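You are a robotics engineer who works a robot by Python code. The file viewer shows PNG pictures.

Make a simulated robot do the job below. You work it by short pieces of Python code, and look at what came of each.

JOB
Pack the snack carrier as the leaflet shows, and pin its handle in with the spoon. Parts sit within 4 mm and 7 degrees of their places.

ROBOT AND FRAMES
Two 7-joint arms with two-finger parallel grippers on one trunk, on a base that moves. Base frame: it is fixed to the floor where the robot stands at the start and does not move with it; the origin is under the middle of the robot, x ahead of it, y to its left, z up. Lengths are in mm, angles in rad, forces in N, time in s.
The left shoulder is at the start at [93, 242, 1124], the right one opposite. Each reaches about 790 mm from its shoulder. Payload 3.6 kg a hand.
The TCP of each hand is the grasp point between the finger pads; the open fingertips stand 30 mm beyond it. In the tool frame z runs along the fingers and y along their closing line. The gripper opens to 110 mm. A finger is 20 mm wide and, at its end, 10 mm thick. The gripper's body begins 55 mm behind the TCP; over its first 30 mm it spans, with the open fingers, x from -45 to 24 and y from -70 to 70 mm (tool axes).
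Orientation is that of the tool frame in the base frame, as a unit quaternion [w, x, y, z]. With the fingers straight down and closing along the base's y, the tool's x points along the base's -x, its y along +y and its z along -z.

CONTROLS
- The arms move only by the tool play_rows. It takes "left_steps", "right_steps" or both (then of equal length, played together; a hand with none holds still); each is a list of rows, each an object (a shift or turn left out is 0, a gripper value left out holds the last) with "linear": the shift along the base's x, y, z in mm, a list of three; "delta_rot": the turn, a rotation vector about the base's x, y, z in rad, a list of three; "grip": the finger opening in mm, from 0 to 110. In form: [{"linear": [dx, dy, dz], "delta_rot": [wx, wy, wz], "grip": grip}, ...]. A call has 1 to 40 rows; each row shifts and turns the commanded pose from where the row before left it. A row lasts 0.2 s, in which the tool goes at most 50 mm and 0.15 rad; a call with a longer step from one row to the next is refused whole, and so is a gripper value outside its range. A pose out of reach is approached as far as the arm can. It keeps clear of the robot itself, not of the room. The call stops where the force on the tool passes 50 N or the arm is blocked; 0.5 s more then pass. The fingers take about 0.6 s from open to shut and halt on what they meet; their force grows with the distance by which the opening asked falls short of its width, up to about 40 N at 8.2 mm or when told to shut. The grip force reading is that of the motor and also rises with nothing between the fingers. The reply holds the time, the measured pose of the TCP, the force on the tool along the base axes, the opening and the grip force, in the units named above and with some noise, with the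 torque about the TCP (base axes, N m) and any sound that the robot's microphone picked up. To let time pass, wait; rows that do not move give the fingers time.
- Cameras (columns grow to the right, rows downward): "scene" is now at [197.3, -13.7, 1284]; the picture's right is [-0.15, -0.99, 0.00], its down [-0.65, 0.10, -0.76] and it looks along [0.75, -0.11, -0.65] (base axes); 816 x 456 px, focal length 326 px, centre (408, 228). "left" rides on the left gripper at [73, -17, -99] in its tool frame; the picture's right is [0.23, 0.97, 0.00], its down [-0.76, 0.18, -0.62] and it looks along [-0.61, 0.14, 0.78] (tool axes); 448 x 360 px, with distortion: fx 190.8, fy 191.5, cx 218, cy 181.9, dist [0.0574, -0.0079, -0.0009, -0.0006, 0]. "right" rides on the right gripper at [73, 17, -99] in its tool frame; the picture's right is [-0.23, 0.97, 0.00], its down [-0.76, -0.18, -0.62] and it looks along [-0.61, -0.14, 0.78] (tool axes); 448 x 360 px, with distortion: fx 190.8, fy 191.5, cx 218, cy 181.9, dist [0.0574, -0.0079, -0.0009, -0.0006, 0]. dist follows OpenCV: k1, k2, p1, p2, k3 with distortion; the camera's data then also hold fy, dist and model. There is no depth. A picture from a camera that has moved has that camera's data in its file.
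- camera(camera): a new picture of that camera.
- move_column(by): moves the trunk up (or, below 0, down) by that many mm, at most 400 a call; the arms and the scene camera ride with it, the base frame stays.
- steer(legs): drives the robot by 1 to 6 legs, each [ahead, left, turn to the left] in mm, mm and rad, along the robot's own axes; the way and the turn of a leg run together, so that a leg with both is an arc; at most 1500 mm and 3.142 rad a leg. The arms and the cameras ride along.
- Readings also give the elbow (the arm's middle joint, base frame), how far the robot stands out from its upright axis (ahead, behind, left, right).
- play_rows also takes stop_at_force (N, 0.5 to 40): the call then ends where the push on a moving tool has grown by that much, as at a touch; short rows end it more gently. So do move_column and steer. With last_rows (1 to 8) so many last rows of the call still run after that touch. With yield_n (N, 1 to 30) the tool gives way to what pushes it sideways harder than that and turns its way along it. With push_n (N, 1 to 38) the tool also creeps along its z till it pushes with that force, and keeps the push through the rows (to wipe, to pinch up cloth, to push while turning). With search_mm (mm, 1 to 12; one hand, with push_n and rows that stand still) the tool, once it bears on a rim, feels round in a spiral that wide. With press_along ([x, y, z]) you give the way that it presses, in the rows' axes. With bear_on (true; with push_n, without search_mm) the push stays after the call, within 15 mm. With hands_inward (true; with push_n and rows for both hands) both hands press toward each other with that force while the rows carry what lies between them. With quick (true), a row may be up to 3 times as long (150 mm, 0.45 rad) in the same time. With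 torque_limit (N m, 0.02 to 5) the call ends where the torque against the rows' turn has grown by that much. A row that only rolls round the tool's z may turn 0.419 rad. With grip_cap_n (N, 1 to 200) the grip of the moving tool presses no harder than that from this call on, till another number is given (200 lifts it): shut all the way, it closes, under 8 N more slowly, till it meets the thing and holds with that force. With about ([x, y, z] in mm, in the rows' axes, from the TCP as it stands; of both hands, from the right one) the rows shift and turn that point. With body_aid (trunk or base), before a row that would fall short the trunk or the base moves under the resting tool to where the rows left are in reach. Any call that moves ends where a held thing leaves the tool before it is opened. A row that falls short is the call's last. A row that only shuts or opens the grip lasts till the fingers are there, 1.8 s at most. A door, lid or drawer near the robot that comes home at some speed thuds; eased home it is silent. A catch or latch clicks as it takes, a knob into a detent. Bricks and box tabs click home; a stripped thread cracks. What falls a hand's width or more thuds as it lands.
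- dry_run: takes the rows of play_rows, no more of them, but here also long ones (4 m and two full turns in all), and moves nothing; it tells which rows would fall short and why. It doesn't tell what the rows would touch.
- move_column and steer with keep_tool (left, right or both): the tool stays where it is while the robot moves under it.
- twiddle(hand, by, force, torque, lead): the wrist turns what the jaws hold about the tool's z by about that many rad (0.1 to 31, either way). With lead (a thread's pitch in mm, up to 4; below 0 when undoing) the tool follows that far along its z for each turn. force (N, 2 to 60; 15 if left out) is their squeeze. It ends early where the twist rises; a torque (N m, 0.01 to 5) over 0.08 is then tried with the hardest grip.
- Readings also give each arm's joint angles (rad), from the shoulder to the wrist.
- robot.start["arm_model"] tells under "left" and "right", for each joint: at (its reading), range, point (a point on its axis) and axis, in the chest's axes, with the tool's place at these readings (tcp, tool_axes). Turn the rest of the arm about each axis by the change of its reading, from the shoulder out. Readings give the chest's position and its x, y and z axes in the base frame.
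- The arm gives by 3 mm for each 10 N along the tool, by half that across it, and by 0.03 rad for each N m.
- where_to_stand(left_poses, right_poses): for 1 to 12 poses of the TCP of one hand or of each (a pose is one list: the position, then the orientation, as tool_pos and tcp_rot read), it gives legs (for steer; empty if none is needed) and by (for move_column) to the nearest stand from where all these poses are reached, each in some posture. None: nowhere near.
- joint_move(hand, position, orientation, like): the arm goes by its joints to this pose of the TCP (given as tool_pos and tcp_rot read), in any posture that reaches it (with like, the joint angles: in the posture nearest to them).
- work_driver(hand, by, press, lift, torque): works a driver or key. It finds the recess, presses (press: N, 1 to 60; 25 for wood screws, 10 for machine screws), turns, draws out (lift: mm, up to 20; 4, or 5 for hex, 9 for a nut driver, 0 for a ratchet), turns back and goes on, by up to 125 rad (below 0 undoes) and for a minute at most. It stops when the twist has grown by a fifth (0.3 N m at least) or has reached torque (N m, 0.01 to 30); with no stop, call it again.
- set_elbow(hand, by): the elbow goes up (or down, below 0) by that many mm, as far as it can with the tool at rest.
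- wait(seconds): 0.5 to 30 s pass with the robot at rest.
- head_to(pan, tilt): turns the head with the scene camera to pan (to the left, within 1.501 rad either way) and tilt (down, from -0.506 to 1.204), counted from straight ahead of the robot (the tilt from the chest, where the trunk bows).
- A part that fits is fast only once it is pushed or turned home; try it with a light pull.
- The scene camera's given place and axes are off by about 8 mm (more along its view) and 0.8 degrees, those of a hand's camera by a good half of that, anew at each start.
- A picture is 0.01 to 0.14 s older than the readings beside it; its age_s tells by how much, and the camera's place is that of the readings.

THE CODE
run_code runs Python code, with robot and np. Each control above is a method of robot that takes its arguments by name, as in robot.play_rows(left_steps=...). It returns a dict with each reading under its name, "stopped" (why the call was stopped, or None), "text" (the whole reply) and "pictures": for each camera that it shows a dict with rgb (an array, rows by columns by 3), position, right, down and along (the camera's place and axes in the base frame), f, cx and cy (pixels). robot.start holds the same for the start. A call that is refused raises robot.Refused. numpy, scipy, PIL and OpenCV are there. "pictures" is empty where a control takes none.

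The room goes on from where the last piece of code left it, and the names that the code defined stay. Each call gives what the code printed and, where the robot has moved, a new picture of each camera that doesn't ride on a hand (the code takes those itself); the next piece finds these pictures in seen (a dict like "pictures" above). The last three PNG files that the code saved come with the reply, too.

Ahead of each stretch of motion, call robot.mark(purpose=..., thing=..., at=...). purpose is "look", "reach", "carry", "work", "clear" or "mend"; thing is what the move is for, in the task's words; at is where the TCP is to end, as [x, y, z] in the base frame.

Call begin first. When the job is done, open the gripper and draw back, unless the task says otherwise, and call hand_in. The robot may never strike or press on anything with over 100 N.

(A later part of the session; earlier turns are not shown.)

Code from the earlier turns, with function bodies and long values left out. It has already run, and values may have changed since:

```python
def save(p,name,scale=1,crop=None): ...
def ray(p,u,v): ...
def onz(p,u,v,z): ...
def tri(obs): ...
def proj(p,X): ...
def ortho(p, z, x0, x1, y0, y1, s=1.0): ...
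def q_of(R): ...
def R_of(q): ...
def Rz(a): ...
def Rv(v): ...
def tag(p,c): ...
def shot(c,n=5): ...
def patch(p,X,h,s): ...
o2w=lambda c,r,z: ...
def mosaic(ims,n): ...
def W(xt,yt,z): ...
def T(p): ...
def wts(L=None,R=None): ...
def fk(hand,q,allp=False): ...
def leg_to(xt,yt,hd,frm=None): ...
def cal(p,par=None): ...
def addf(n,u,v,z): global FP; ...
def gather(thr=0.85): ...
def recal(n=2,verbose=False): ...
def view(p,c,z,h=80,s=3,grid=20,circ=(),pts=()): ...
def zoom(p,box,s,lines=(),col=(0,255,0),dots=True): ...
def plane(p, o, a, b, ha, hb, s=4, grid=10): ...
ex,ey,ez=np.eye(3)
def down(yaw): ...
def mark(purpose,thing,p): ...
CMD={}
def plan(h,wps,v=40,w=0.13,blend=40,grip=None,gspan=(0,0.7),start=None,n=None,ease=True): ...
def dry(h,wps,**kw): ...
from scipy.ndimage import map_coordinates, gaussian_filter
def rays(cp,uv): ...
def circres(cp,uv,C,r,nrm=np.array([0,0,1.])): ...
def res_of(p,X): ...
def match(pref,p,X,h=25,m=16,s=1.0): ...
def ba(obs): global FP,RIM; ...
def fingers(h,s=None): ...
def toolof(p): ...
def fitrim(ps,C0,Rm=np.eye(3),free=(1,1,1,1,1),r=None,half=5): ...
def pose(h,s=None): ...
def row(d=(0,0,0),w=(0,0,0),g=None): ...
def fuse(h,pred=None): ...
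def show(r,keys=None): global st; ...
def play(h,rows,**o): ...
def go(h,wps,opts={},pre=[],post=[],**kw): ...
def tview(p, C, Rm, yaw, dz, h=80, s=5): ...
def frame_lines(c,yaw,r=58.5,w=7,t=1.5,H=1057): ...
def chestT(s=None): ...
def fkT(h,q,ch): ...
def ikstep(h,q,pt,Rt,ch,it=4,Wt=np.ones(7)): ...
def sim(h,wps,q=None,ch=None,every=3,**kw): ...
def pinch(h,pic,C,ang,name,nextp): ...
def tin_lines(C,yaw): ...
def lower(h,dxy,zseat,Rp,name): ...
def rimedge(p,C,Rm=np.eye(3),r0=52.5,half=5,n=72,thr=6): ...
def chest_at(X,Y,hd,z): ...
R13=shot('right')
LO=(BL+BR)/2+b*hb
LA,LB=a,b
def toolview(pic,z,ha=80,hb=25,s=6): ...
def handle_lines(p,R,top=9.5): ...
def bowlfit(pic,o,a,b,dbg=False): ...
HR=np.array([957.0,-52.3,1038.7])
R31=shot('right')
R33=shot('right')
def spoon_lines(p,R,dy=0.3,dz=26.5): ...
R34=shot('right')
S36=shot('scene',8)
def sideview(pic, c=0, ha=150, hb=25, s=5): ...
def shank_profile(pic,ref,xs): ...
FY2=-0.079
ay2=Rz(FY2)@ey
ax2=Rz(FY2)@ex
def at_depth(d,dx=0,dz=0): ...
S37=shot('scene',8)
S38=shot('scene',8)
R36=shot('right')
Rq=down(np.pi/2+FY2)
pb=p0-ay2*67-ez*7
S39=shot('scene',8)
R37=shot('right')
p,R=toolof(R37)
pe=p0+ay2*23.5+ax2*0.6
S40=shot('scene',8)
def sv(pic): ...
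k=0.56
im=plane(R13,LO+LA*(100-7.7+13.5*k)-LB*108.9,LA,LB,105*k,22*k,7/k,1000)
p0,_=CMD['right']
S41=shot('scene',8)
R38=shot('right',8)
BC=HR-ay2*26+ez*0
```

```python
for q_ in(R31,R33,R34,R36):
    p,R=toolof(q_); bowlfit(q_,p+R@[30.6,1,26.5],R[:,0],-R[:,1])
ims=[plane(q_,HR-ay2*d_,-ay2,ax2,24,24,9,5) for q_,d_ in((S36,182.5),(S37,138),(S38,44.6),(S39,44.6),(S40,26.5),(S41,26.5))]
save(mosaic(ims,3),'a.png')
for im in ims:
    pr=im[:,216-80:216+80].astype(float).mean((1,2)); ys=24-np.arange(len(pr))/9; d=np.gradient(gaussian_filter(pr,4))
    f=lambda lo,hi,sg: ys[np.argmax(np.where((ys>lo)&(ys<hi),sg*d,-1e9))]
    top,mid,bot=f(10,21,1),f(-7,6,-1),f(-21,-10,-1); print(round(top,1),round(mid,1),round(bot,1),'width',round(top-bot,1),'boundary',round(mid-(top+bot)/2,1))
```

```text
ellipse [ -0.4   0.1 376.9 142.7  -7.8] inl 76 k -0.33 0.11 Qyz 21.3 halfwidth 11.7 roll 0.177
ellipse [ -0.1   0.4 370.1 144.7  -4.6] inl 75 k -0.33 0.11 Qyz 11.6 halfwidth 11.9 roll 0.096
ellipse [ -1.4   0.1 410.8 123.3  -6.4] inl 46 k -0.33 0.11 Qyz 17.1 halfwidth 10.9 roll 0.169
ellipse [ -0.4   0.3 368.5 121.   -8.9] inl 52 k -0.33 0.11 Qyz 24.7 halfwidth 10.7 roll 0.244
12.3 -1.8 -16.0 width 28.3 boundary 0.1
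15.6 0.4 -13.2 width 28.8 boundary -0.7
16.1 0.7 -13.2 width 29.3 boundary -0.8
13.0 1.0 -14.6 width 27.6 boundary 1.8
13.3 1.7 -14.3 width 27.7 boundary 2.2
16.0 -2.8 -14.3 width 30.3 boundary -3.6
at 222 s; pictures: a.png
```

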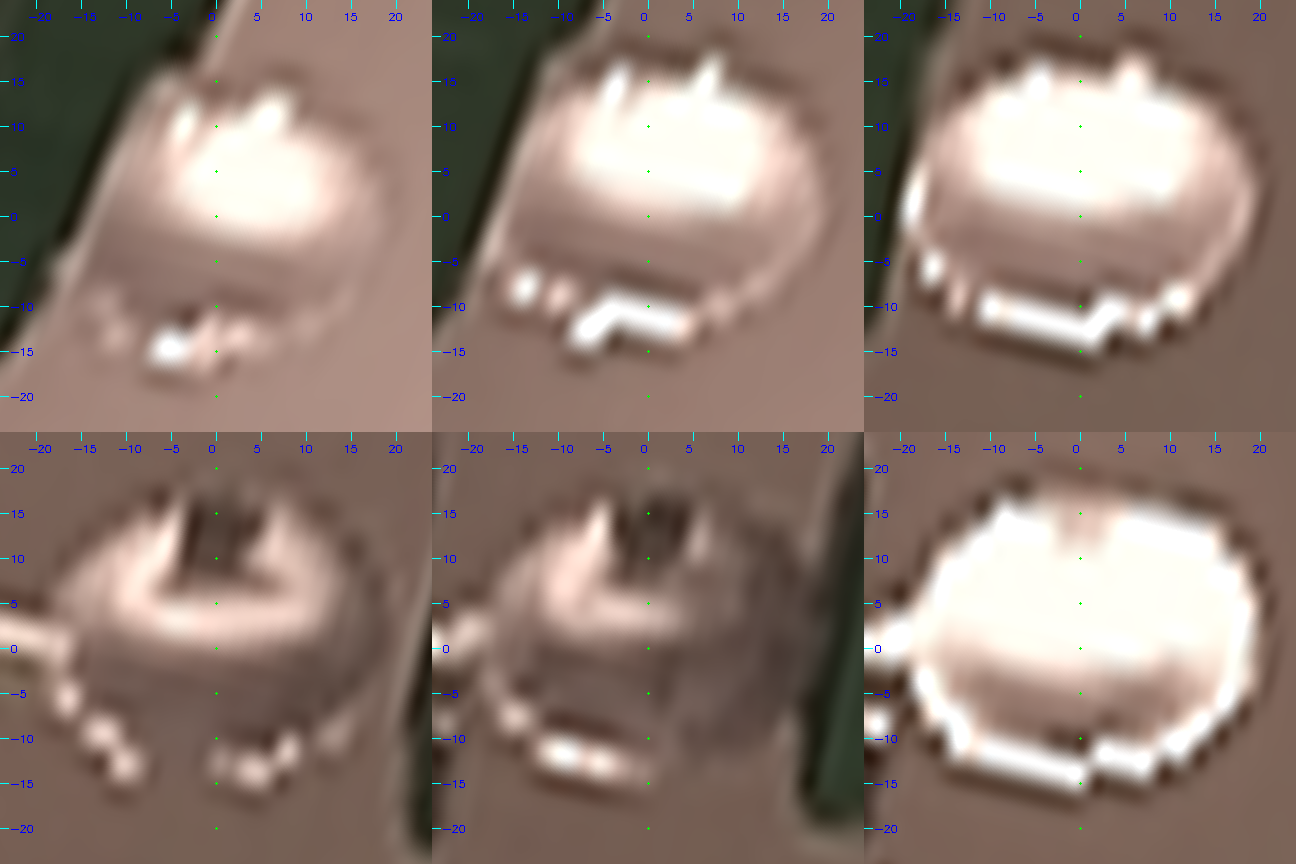

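```python
def bowl_line(C,a,b,rho,n=40):
    up=np.cross(a,b); bb=b*np.cos(rho)+up*np.sin(rho)
    return [C+a*19*np.cos(t)+bb*12*np.sin(t) for t in np.linspace(0,2*np.pi,n)]
c1=BC+ax2*1.4; c2=BC+ax2*1.2-ay2*0.8
u1=proj(cal(R38),c1)[0].round().astype(int); u2=proj(cal(S41),c2)[0].round().astype(int)
ims=[zoom(R38,(u1[0]-13,u1[1]-13,u1[0]+13,u1[1]+13),15,[bowl_line(c1,-ay2,ax2,r_)]) for r_ in(0,0.13,0.26)]
ims+=[zoom(S41,(u2[0]-13,u2[1]-10,u2[0]+13,u2[1]+10),15,[bowl_line(c2,-ay2,ax2,r_)],col=(0,160,0)) for r_ in(0,0.13,0.26)]
save(mosaic(ims,3),'a.png')
ims=[]
for q_ in(R33,R36):
    p,R=toolof(q_); c3=p+R@[30.6,0.7,26.5]; u3=proj(cal(q_),c3)[0].round().astype(int)
    ims+=[zoom(q_,(u3[0]-26,u3[1]-35,u3[0]+26,u3[1]+33),7,[bowl_line(c3,R[:,0],-R[:,1],r_,60)]) for r_ in(0,0.13,0.26)]
save(mosaic(ims,3),'b.png')
```

```text
at 222 s; pictures: a.png, b.png
```

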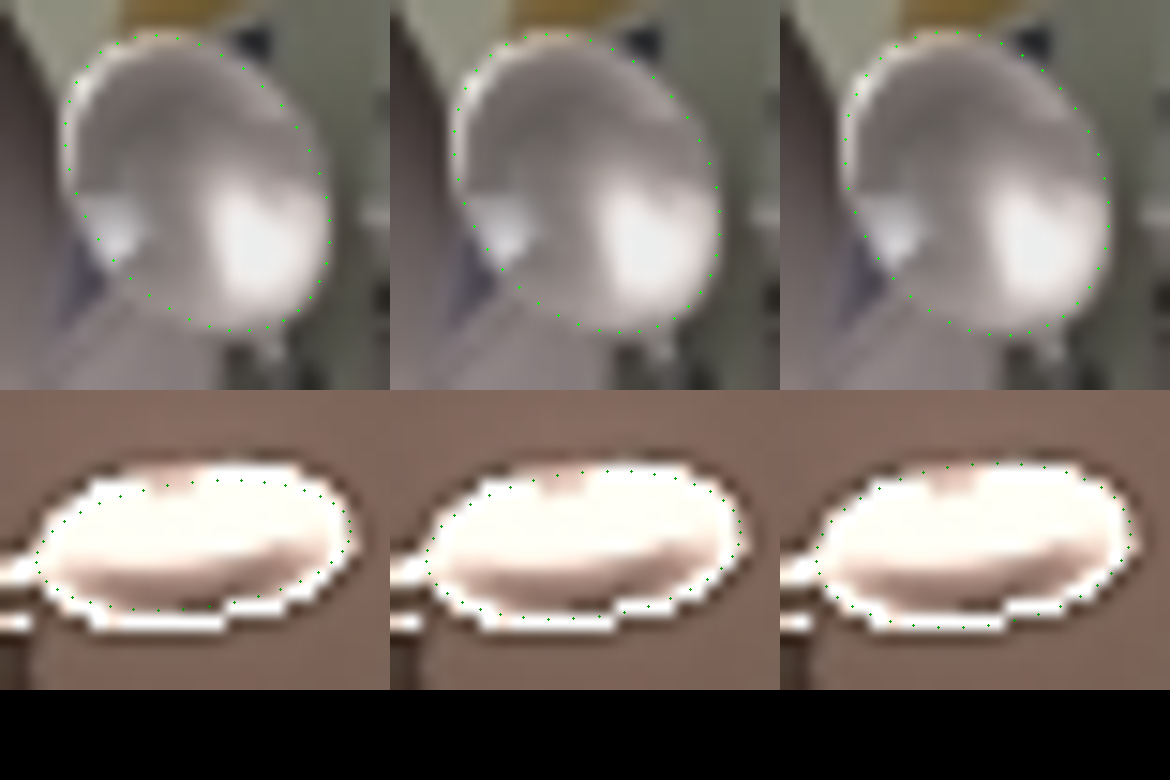

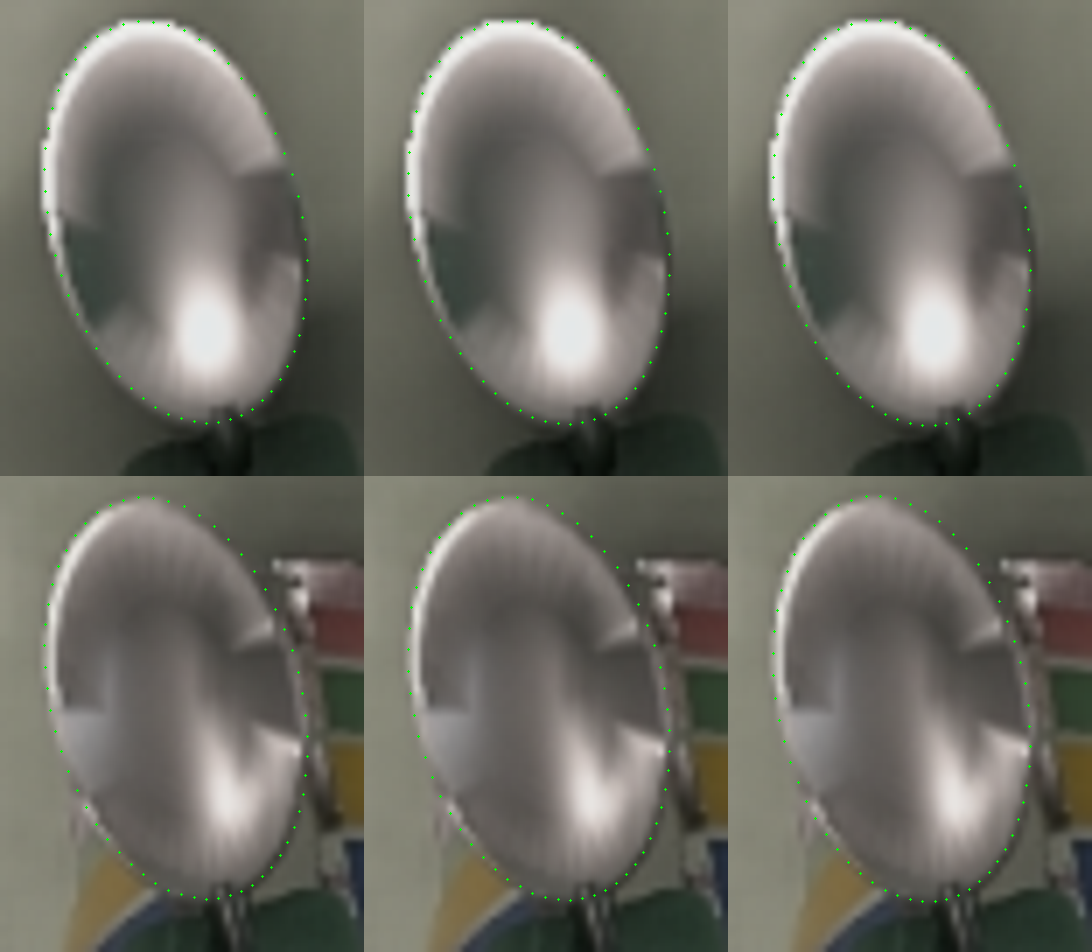

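```python
pl=np.array([BC[0]+0.8,BC[1]-0.5,1082])
mark('work','spoon',pl-ez*13)
go('right',[(pl+[-6,-12,25],Rq),(pl,)],v=25,blend=12,grip=18,gspan=(0,0.6),post=[row()])
R39=shot('right',8); S42=shot('scene',8); p,R=toolof(R39); print(p)
bowlfit(R39,p+R[:,2]*(p[2]-1038.5),R[:,0],-R[:,1])
save(toolview(R39,p[2]-1038.5,40,20,12),'a.png'); save(sideview(S42,-20,50,30,10)[0],'b.png')
```

```text
t 224.3 stopped: None | base [340.2, 136.4, 0.194] chest z 1241.9
  right T [ 956.6  -78.8 1082. ] F [-0.7 -0.1 -0.4] mean None M [ 0.01 -0.04  0.02] w 18.0 0.1 q [ 1.64  0.44 -1.39  1.15 -2.4   2.12  1.67] elb [ 726. -247. 1237.]
  est [ 956.   -78.7 1082. ] [-0.001  0.     1.492] meas-pred [0.9 0.  0.1]
[ 956.648  -78.597 1082.139]
ellipse [ -1.5  -0.1 374.2 143.6 -20.5] inl 46 k -0.5 0.1 Qyz 39.0 halfwidth 11.6 roll 0.302
at 224 s; pictures: scene, a.png, b.png
```

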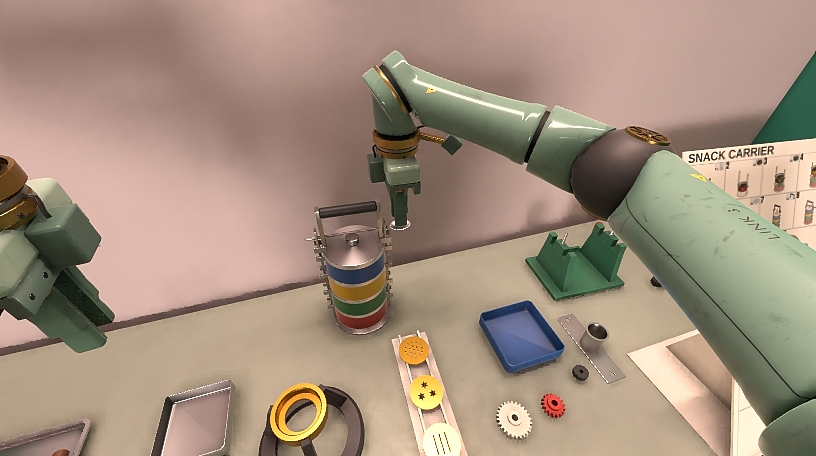

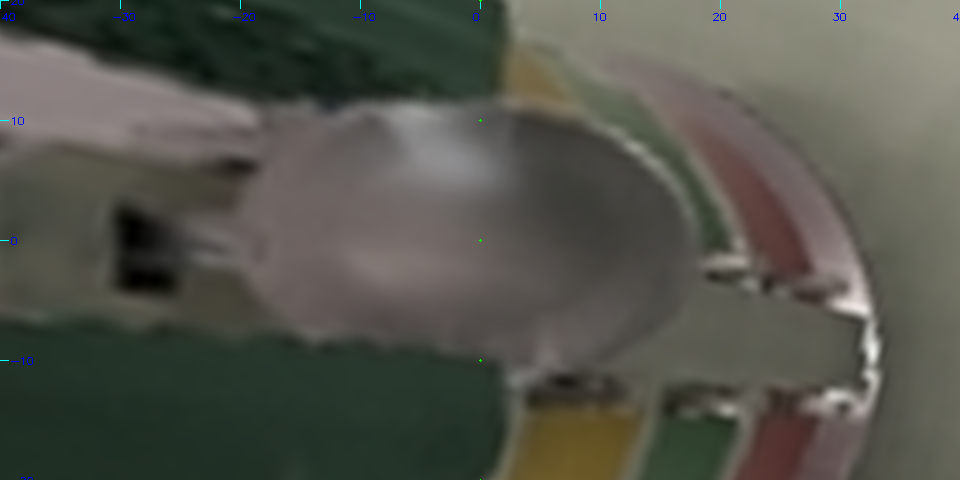

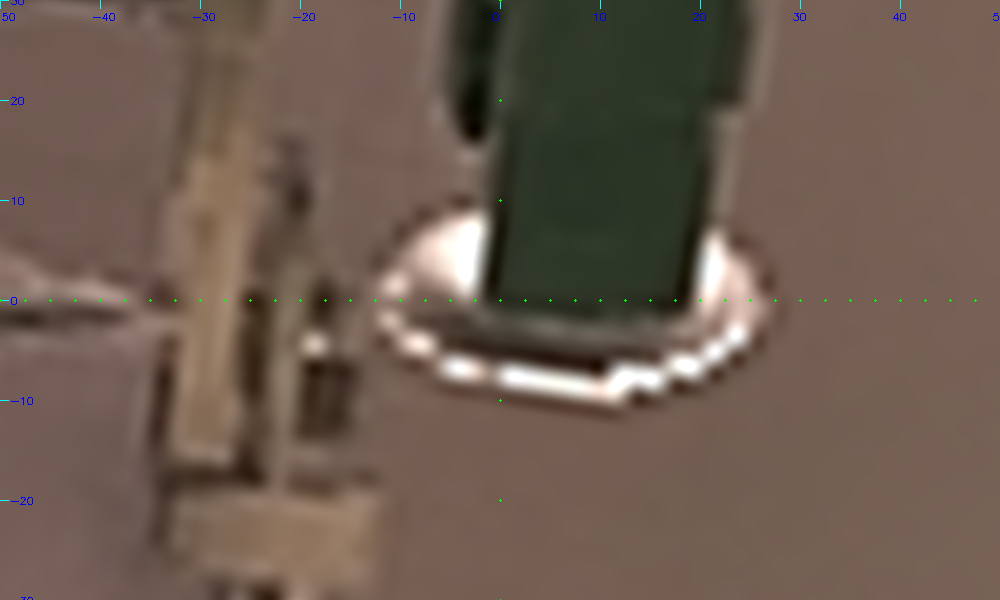

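```python
d0=ay2*1.0+ax2*0.5
r=play('right',[row(d0/2-ez*3),row(d0/2-ez*3)]+[row((0,0,-0.8)) for i in range(13)],stop_at_force=1.6)
R40=shot('right',8); S43=shot('scene',8); p,R=toolof(R40); print(p)
save(toolview(R40,p[2]-1038.5,40,20,12),'a.png'); save(mosaic([sv(S41),sv(S43)],1),'b.png')
```

```text
t 227.1 stopped: stopped in row 11 (right hand): the force on the tool changed by as much as was asked; the commanded pose now lies on the row's line, as far along as the tool got | base [340.2, 136.4, 0.194] chest z 1241.9
  right T [ 957.6  -77.8 1070.8] F [ 0.2 -0.5 -0.2] mean None M [ 0.02  0.02 -0.03] w 18.0 0.1 q [ 1.62  0.44 -1.39  1.16 -2.4   2.1   1.69] elb [ 723. -246. 1229.]
  est [ 956.5  -77.8 1070.7] [-0.002  0.     1.494] meas-pred None
[ 955.435  -77.812 1070.643]
at 227 s; pictures: scene, a.png, b.png
```

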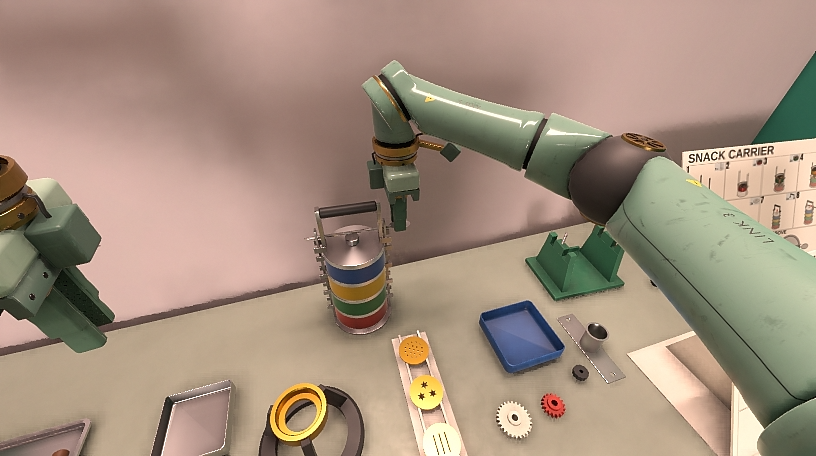

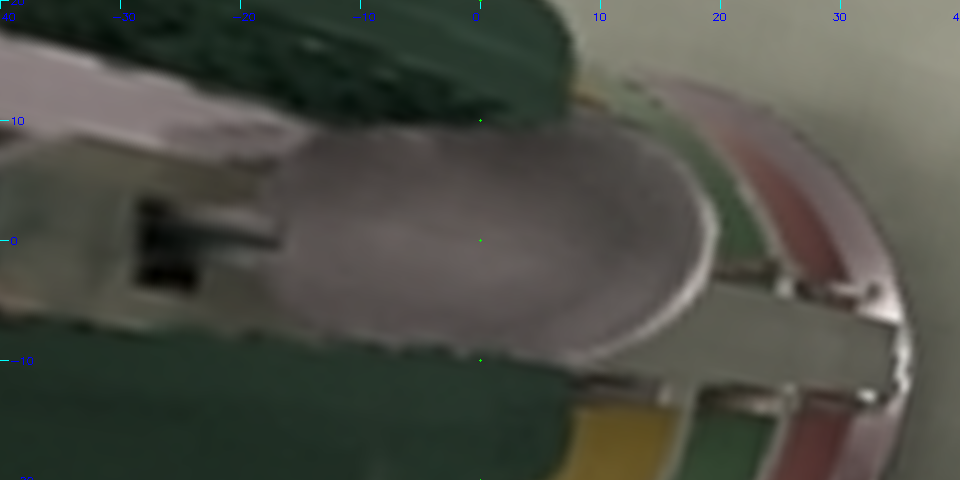

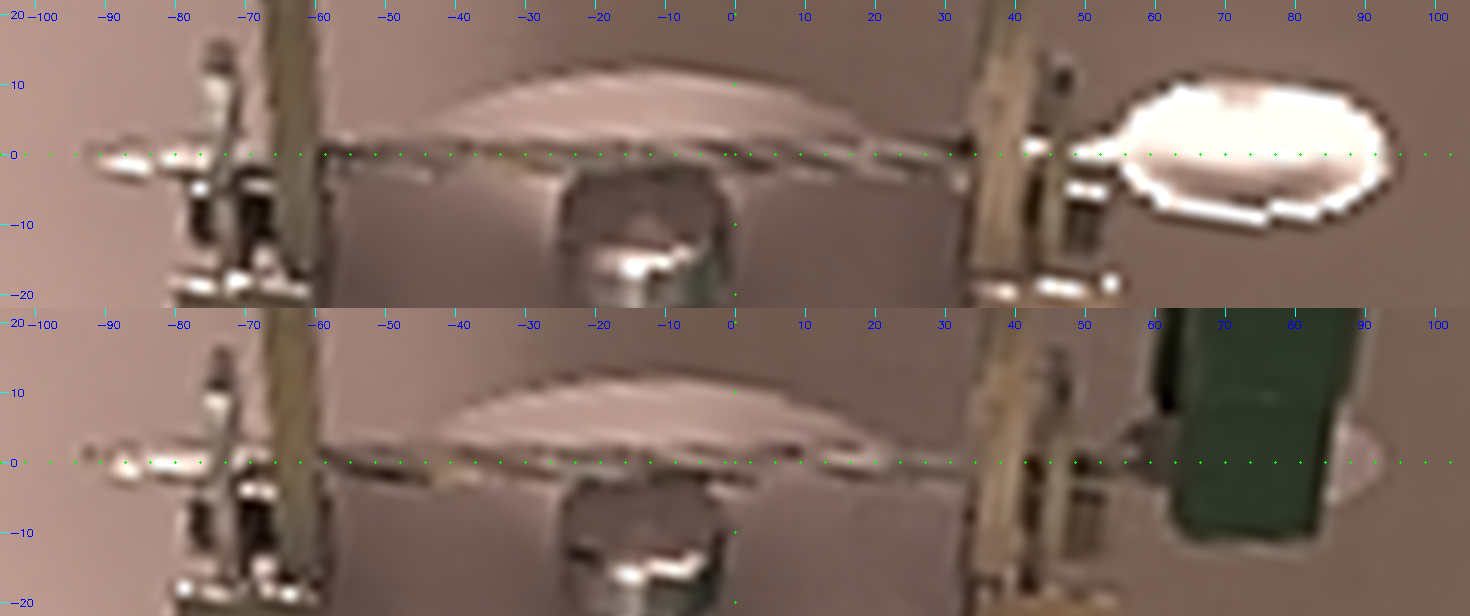

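```python
p0,_=CMD['right']
mark('clear','spoon',(885,-165,1150))
rows,_=plan('right',[(p0+ez*28,),((885,-165,1150),)],v=25,blend=12,grip=110,gspan=(0.4,1.0),start=(p0+ez*3,CMD['right'][1]))
play('right',[row((0,0,1)),row((0,0,2))]+rows+[row(),row()])
robot.wait(seconds=3)
S44=shot('scene',8); R41=shot('right',8); L21=shot('left')
bowlfit(R41,BC,-ay2,ax2)
save(mosaic([plane(q_,BC,-ay2,ax2,35,22,8) for q_ in(R38,R41,S41,S44)],2),'a.png')
save(mosaic([sv(S44),plane(R13,LO+LA*(100-7.7+13.5*k)-LB*108.9,LA,LB,105*k,22*k,7/k,1000)],1),'b.png')
save(mosaic([zoom(S44,(290,190,430,340),5),zoom(L21,(0,0,330,240),3)],2),'c.png')
```

```text
t 229.5 stopped: None | base [340.2, 136.4, 0.194] chest z 1241.9
  right T [ 885.4 -164.5 1150.4] F [ 0.7 -0.4  0.4] mean [-0.27, 0.29, 0.23] M [ 0.02 -0.    0.  ] w 109.9 0.0 q [ 1.78  0.79 -1.4   1.56 -2.33  2.29  1.64] elb [ 670. -346. 1268.]
  est [ 884.9 -165.3 1149.8] [-0.001 -0.     1.493] meas-pred [-0.2 -0.6 -0.3]
ellipse [  1.9   0.1 391.2 171.1 -16.4] inl 65 k -0.78 0.37 Qyz 12.9 halfwidth 12.6 roll 0.094
at 233 s; pictures: scene, a.png, b.png, c.png
```

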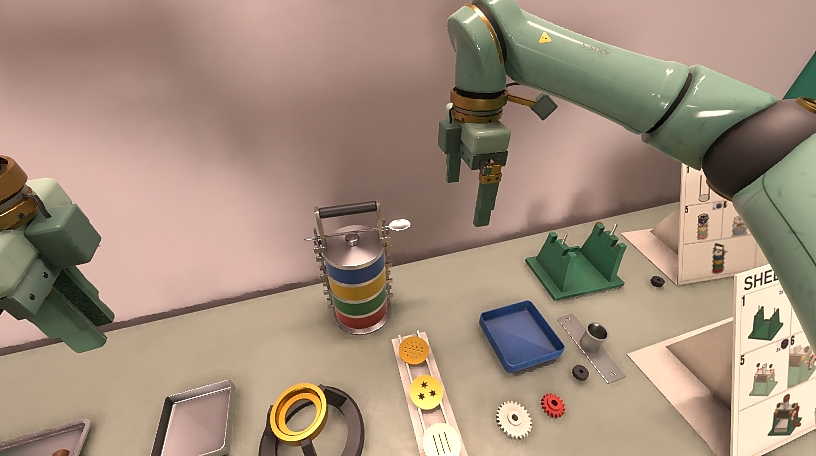

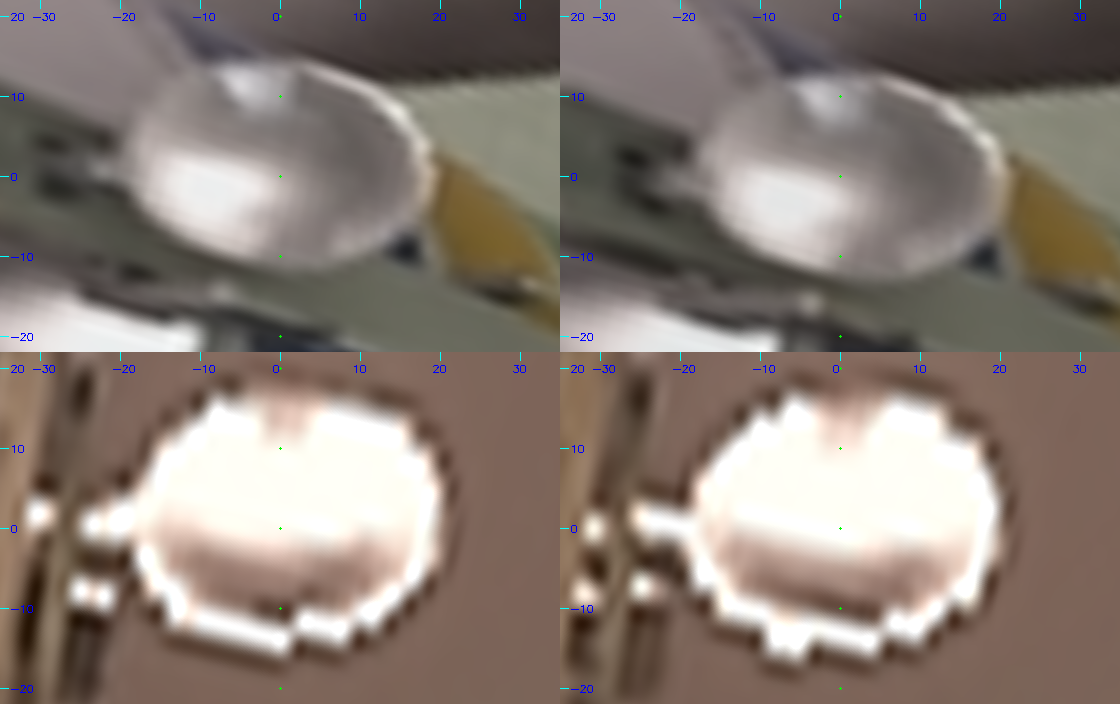

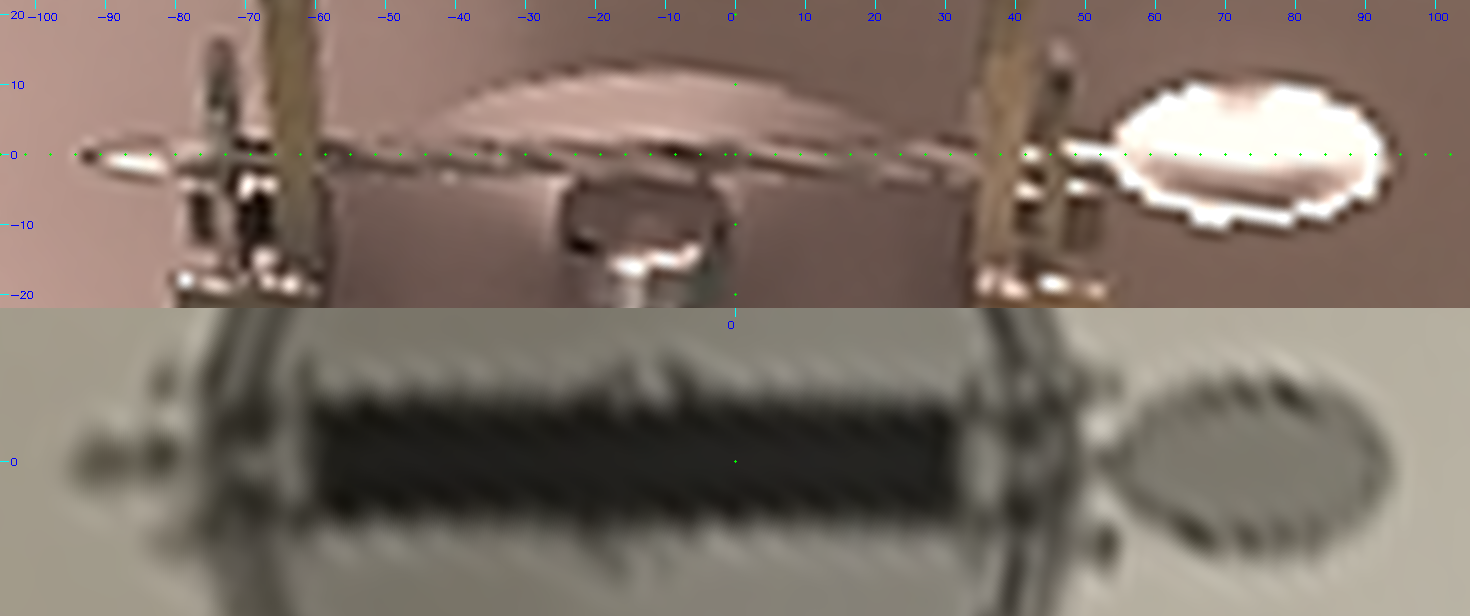

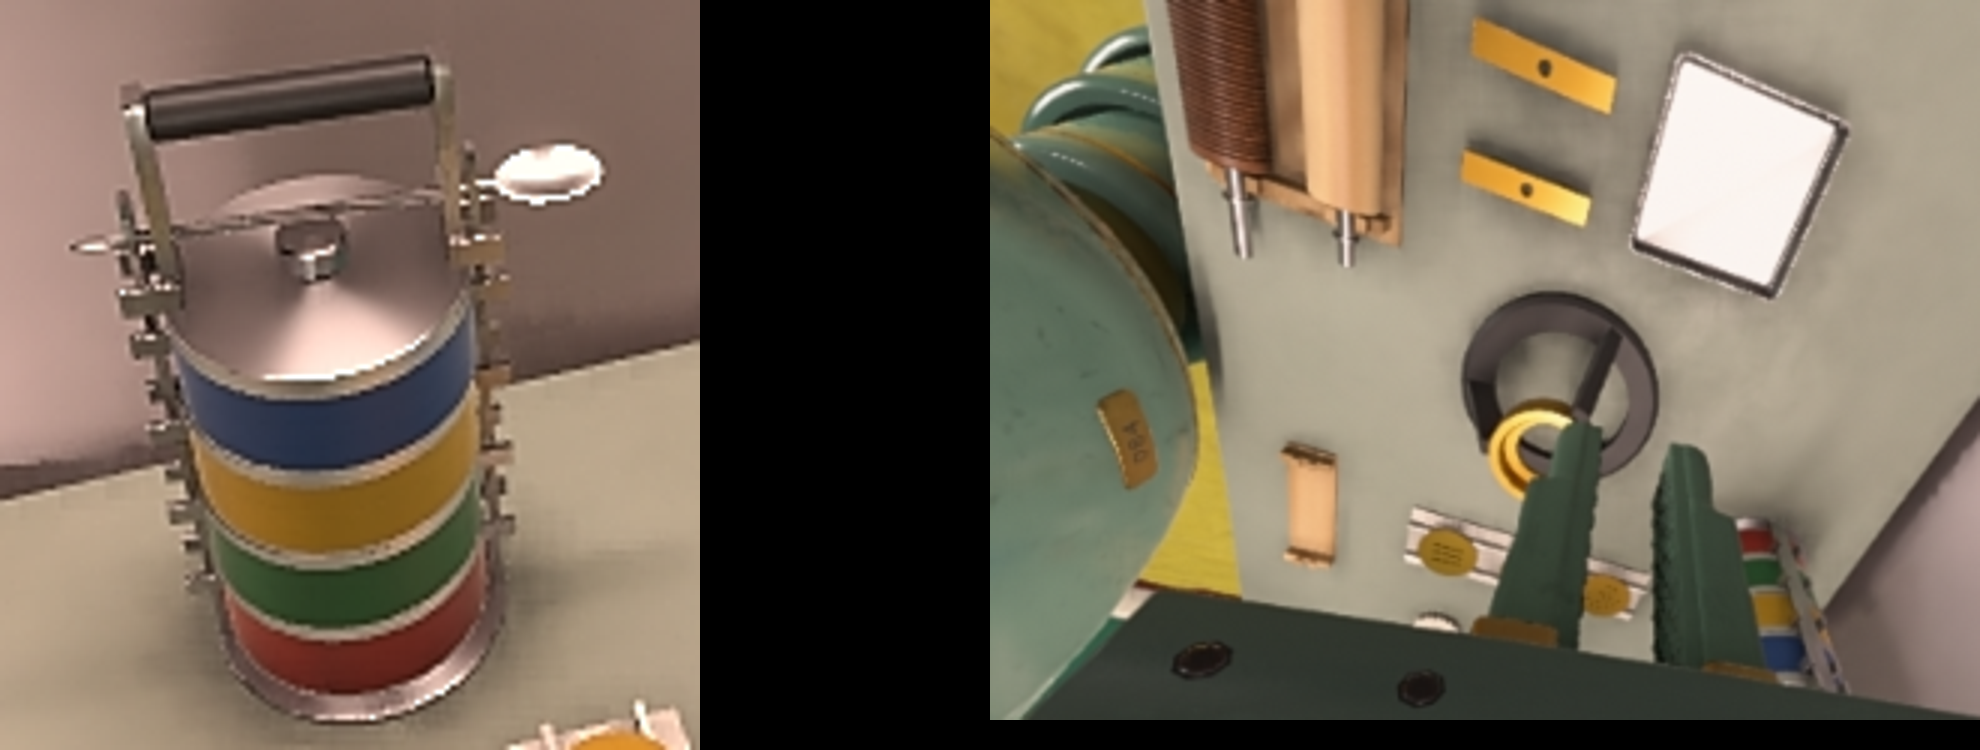

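```python
mark('clear','snack carrier',CMD['left'][0])
play('left',[row(g=110)])
S45=shot('scene'); save(zoom(S45,(290,190,430,340),6),'c.png')
```

```text
t 234.2 stopped: None | base [340.2, 136.4, 0.194] chest z 1241.9
  left T [ 765.7  268.1 1169.6] F [ 0.6  0.2 -0.4] mean [0.09, 0.03, -0.06] M [ 0.   -0.04  0.  ] w 109.9 0.0 q [ 2.11  0.73 -1.7   1.96  2.56 -1.95  0.31] elb [ 625.  526. 1341.]
  est [ 765.7  268.6 1169.6] [ 0.004  0.006 -1.492] meas-pred [-1.4  2.7 -1.3]
at 234 s; pictures: scene, c.png
```

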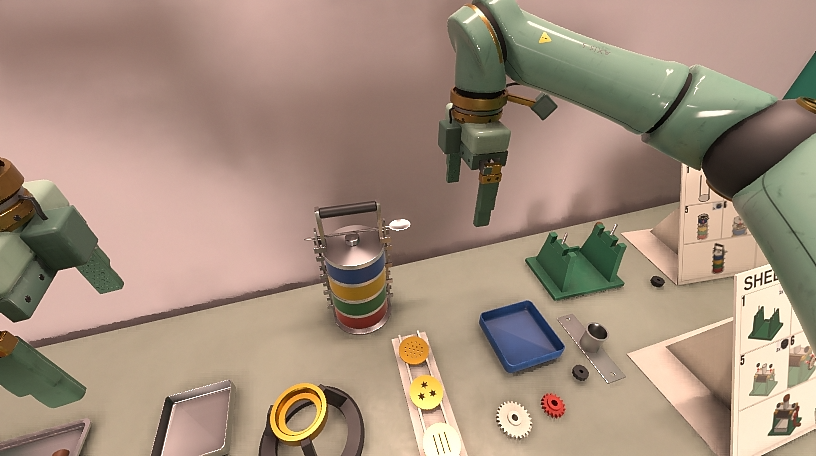

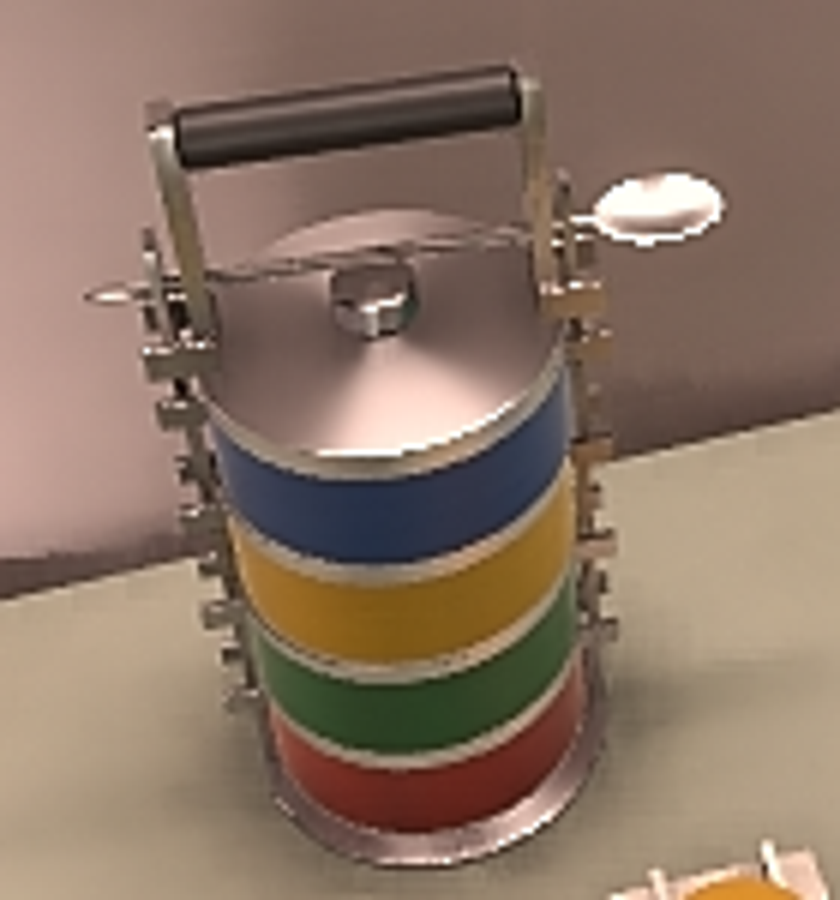

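Request:
hand_in()

```text
Handed in.
```

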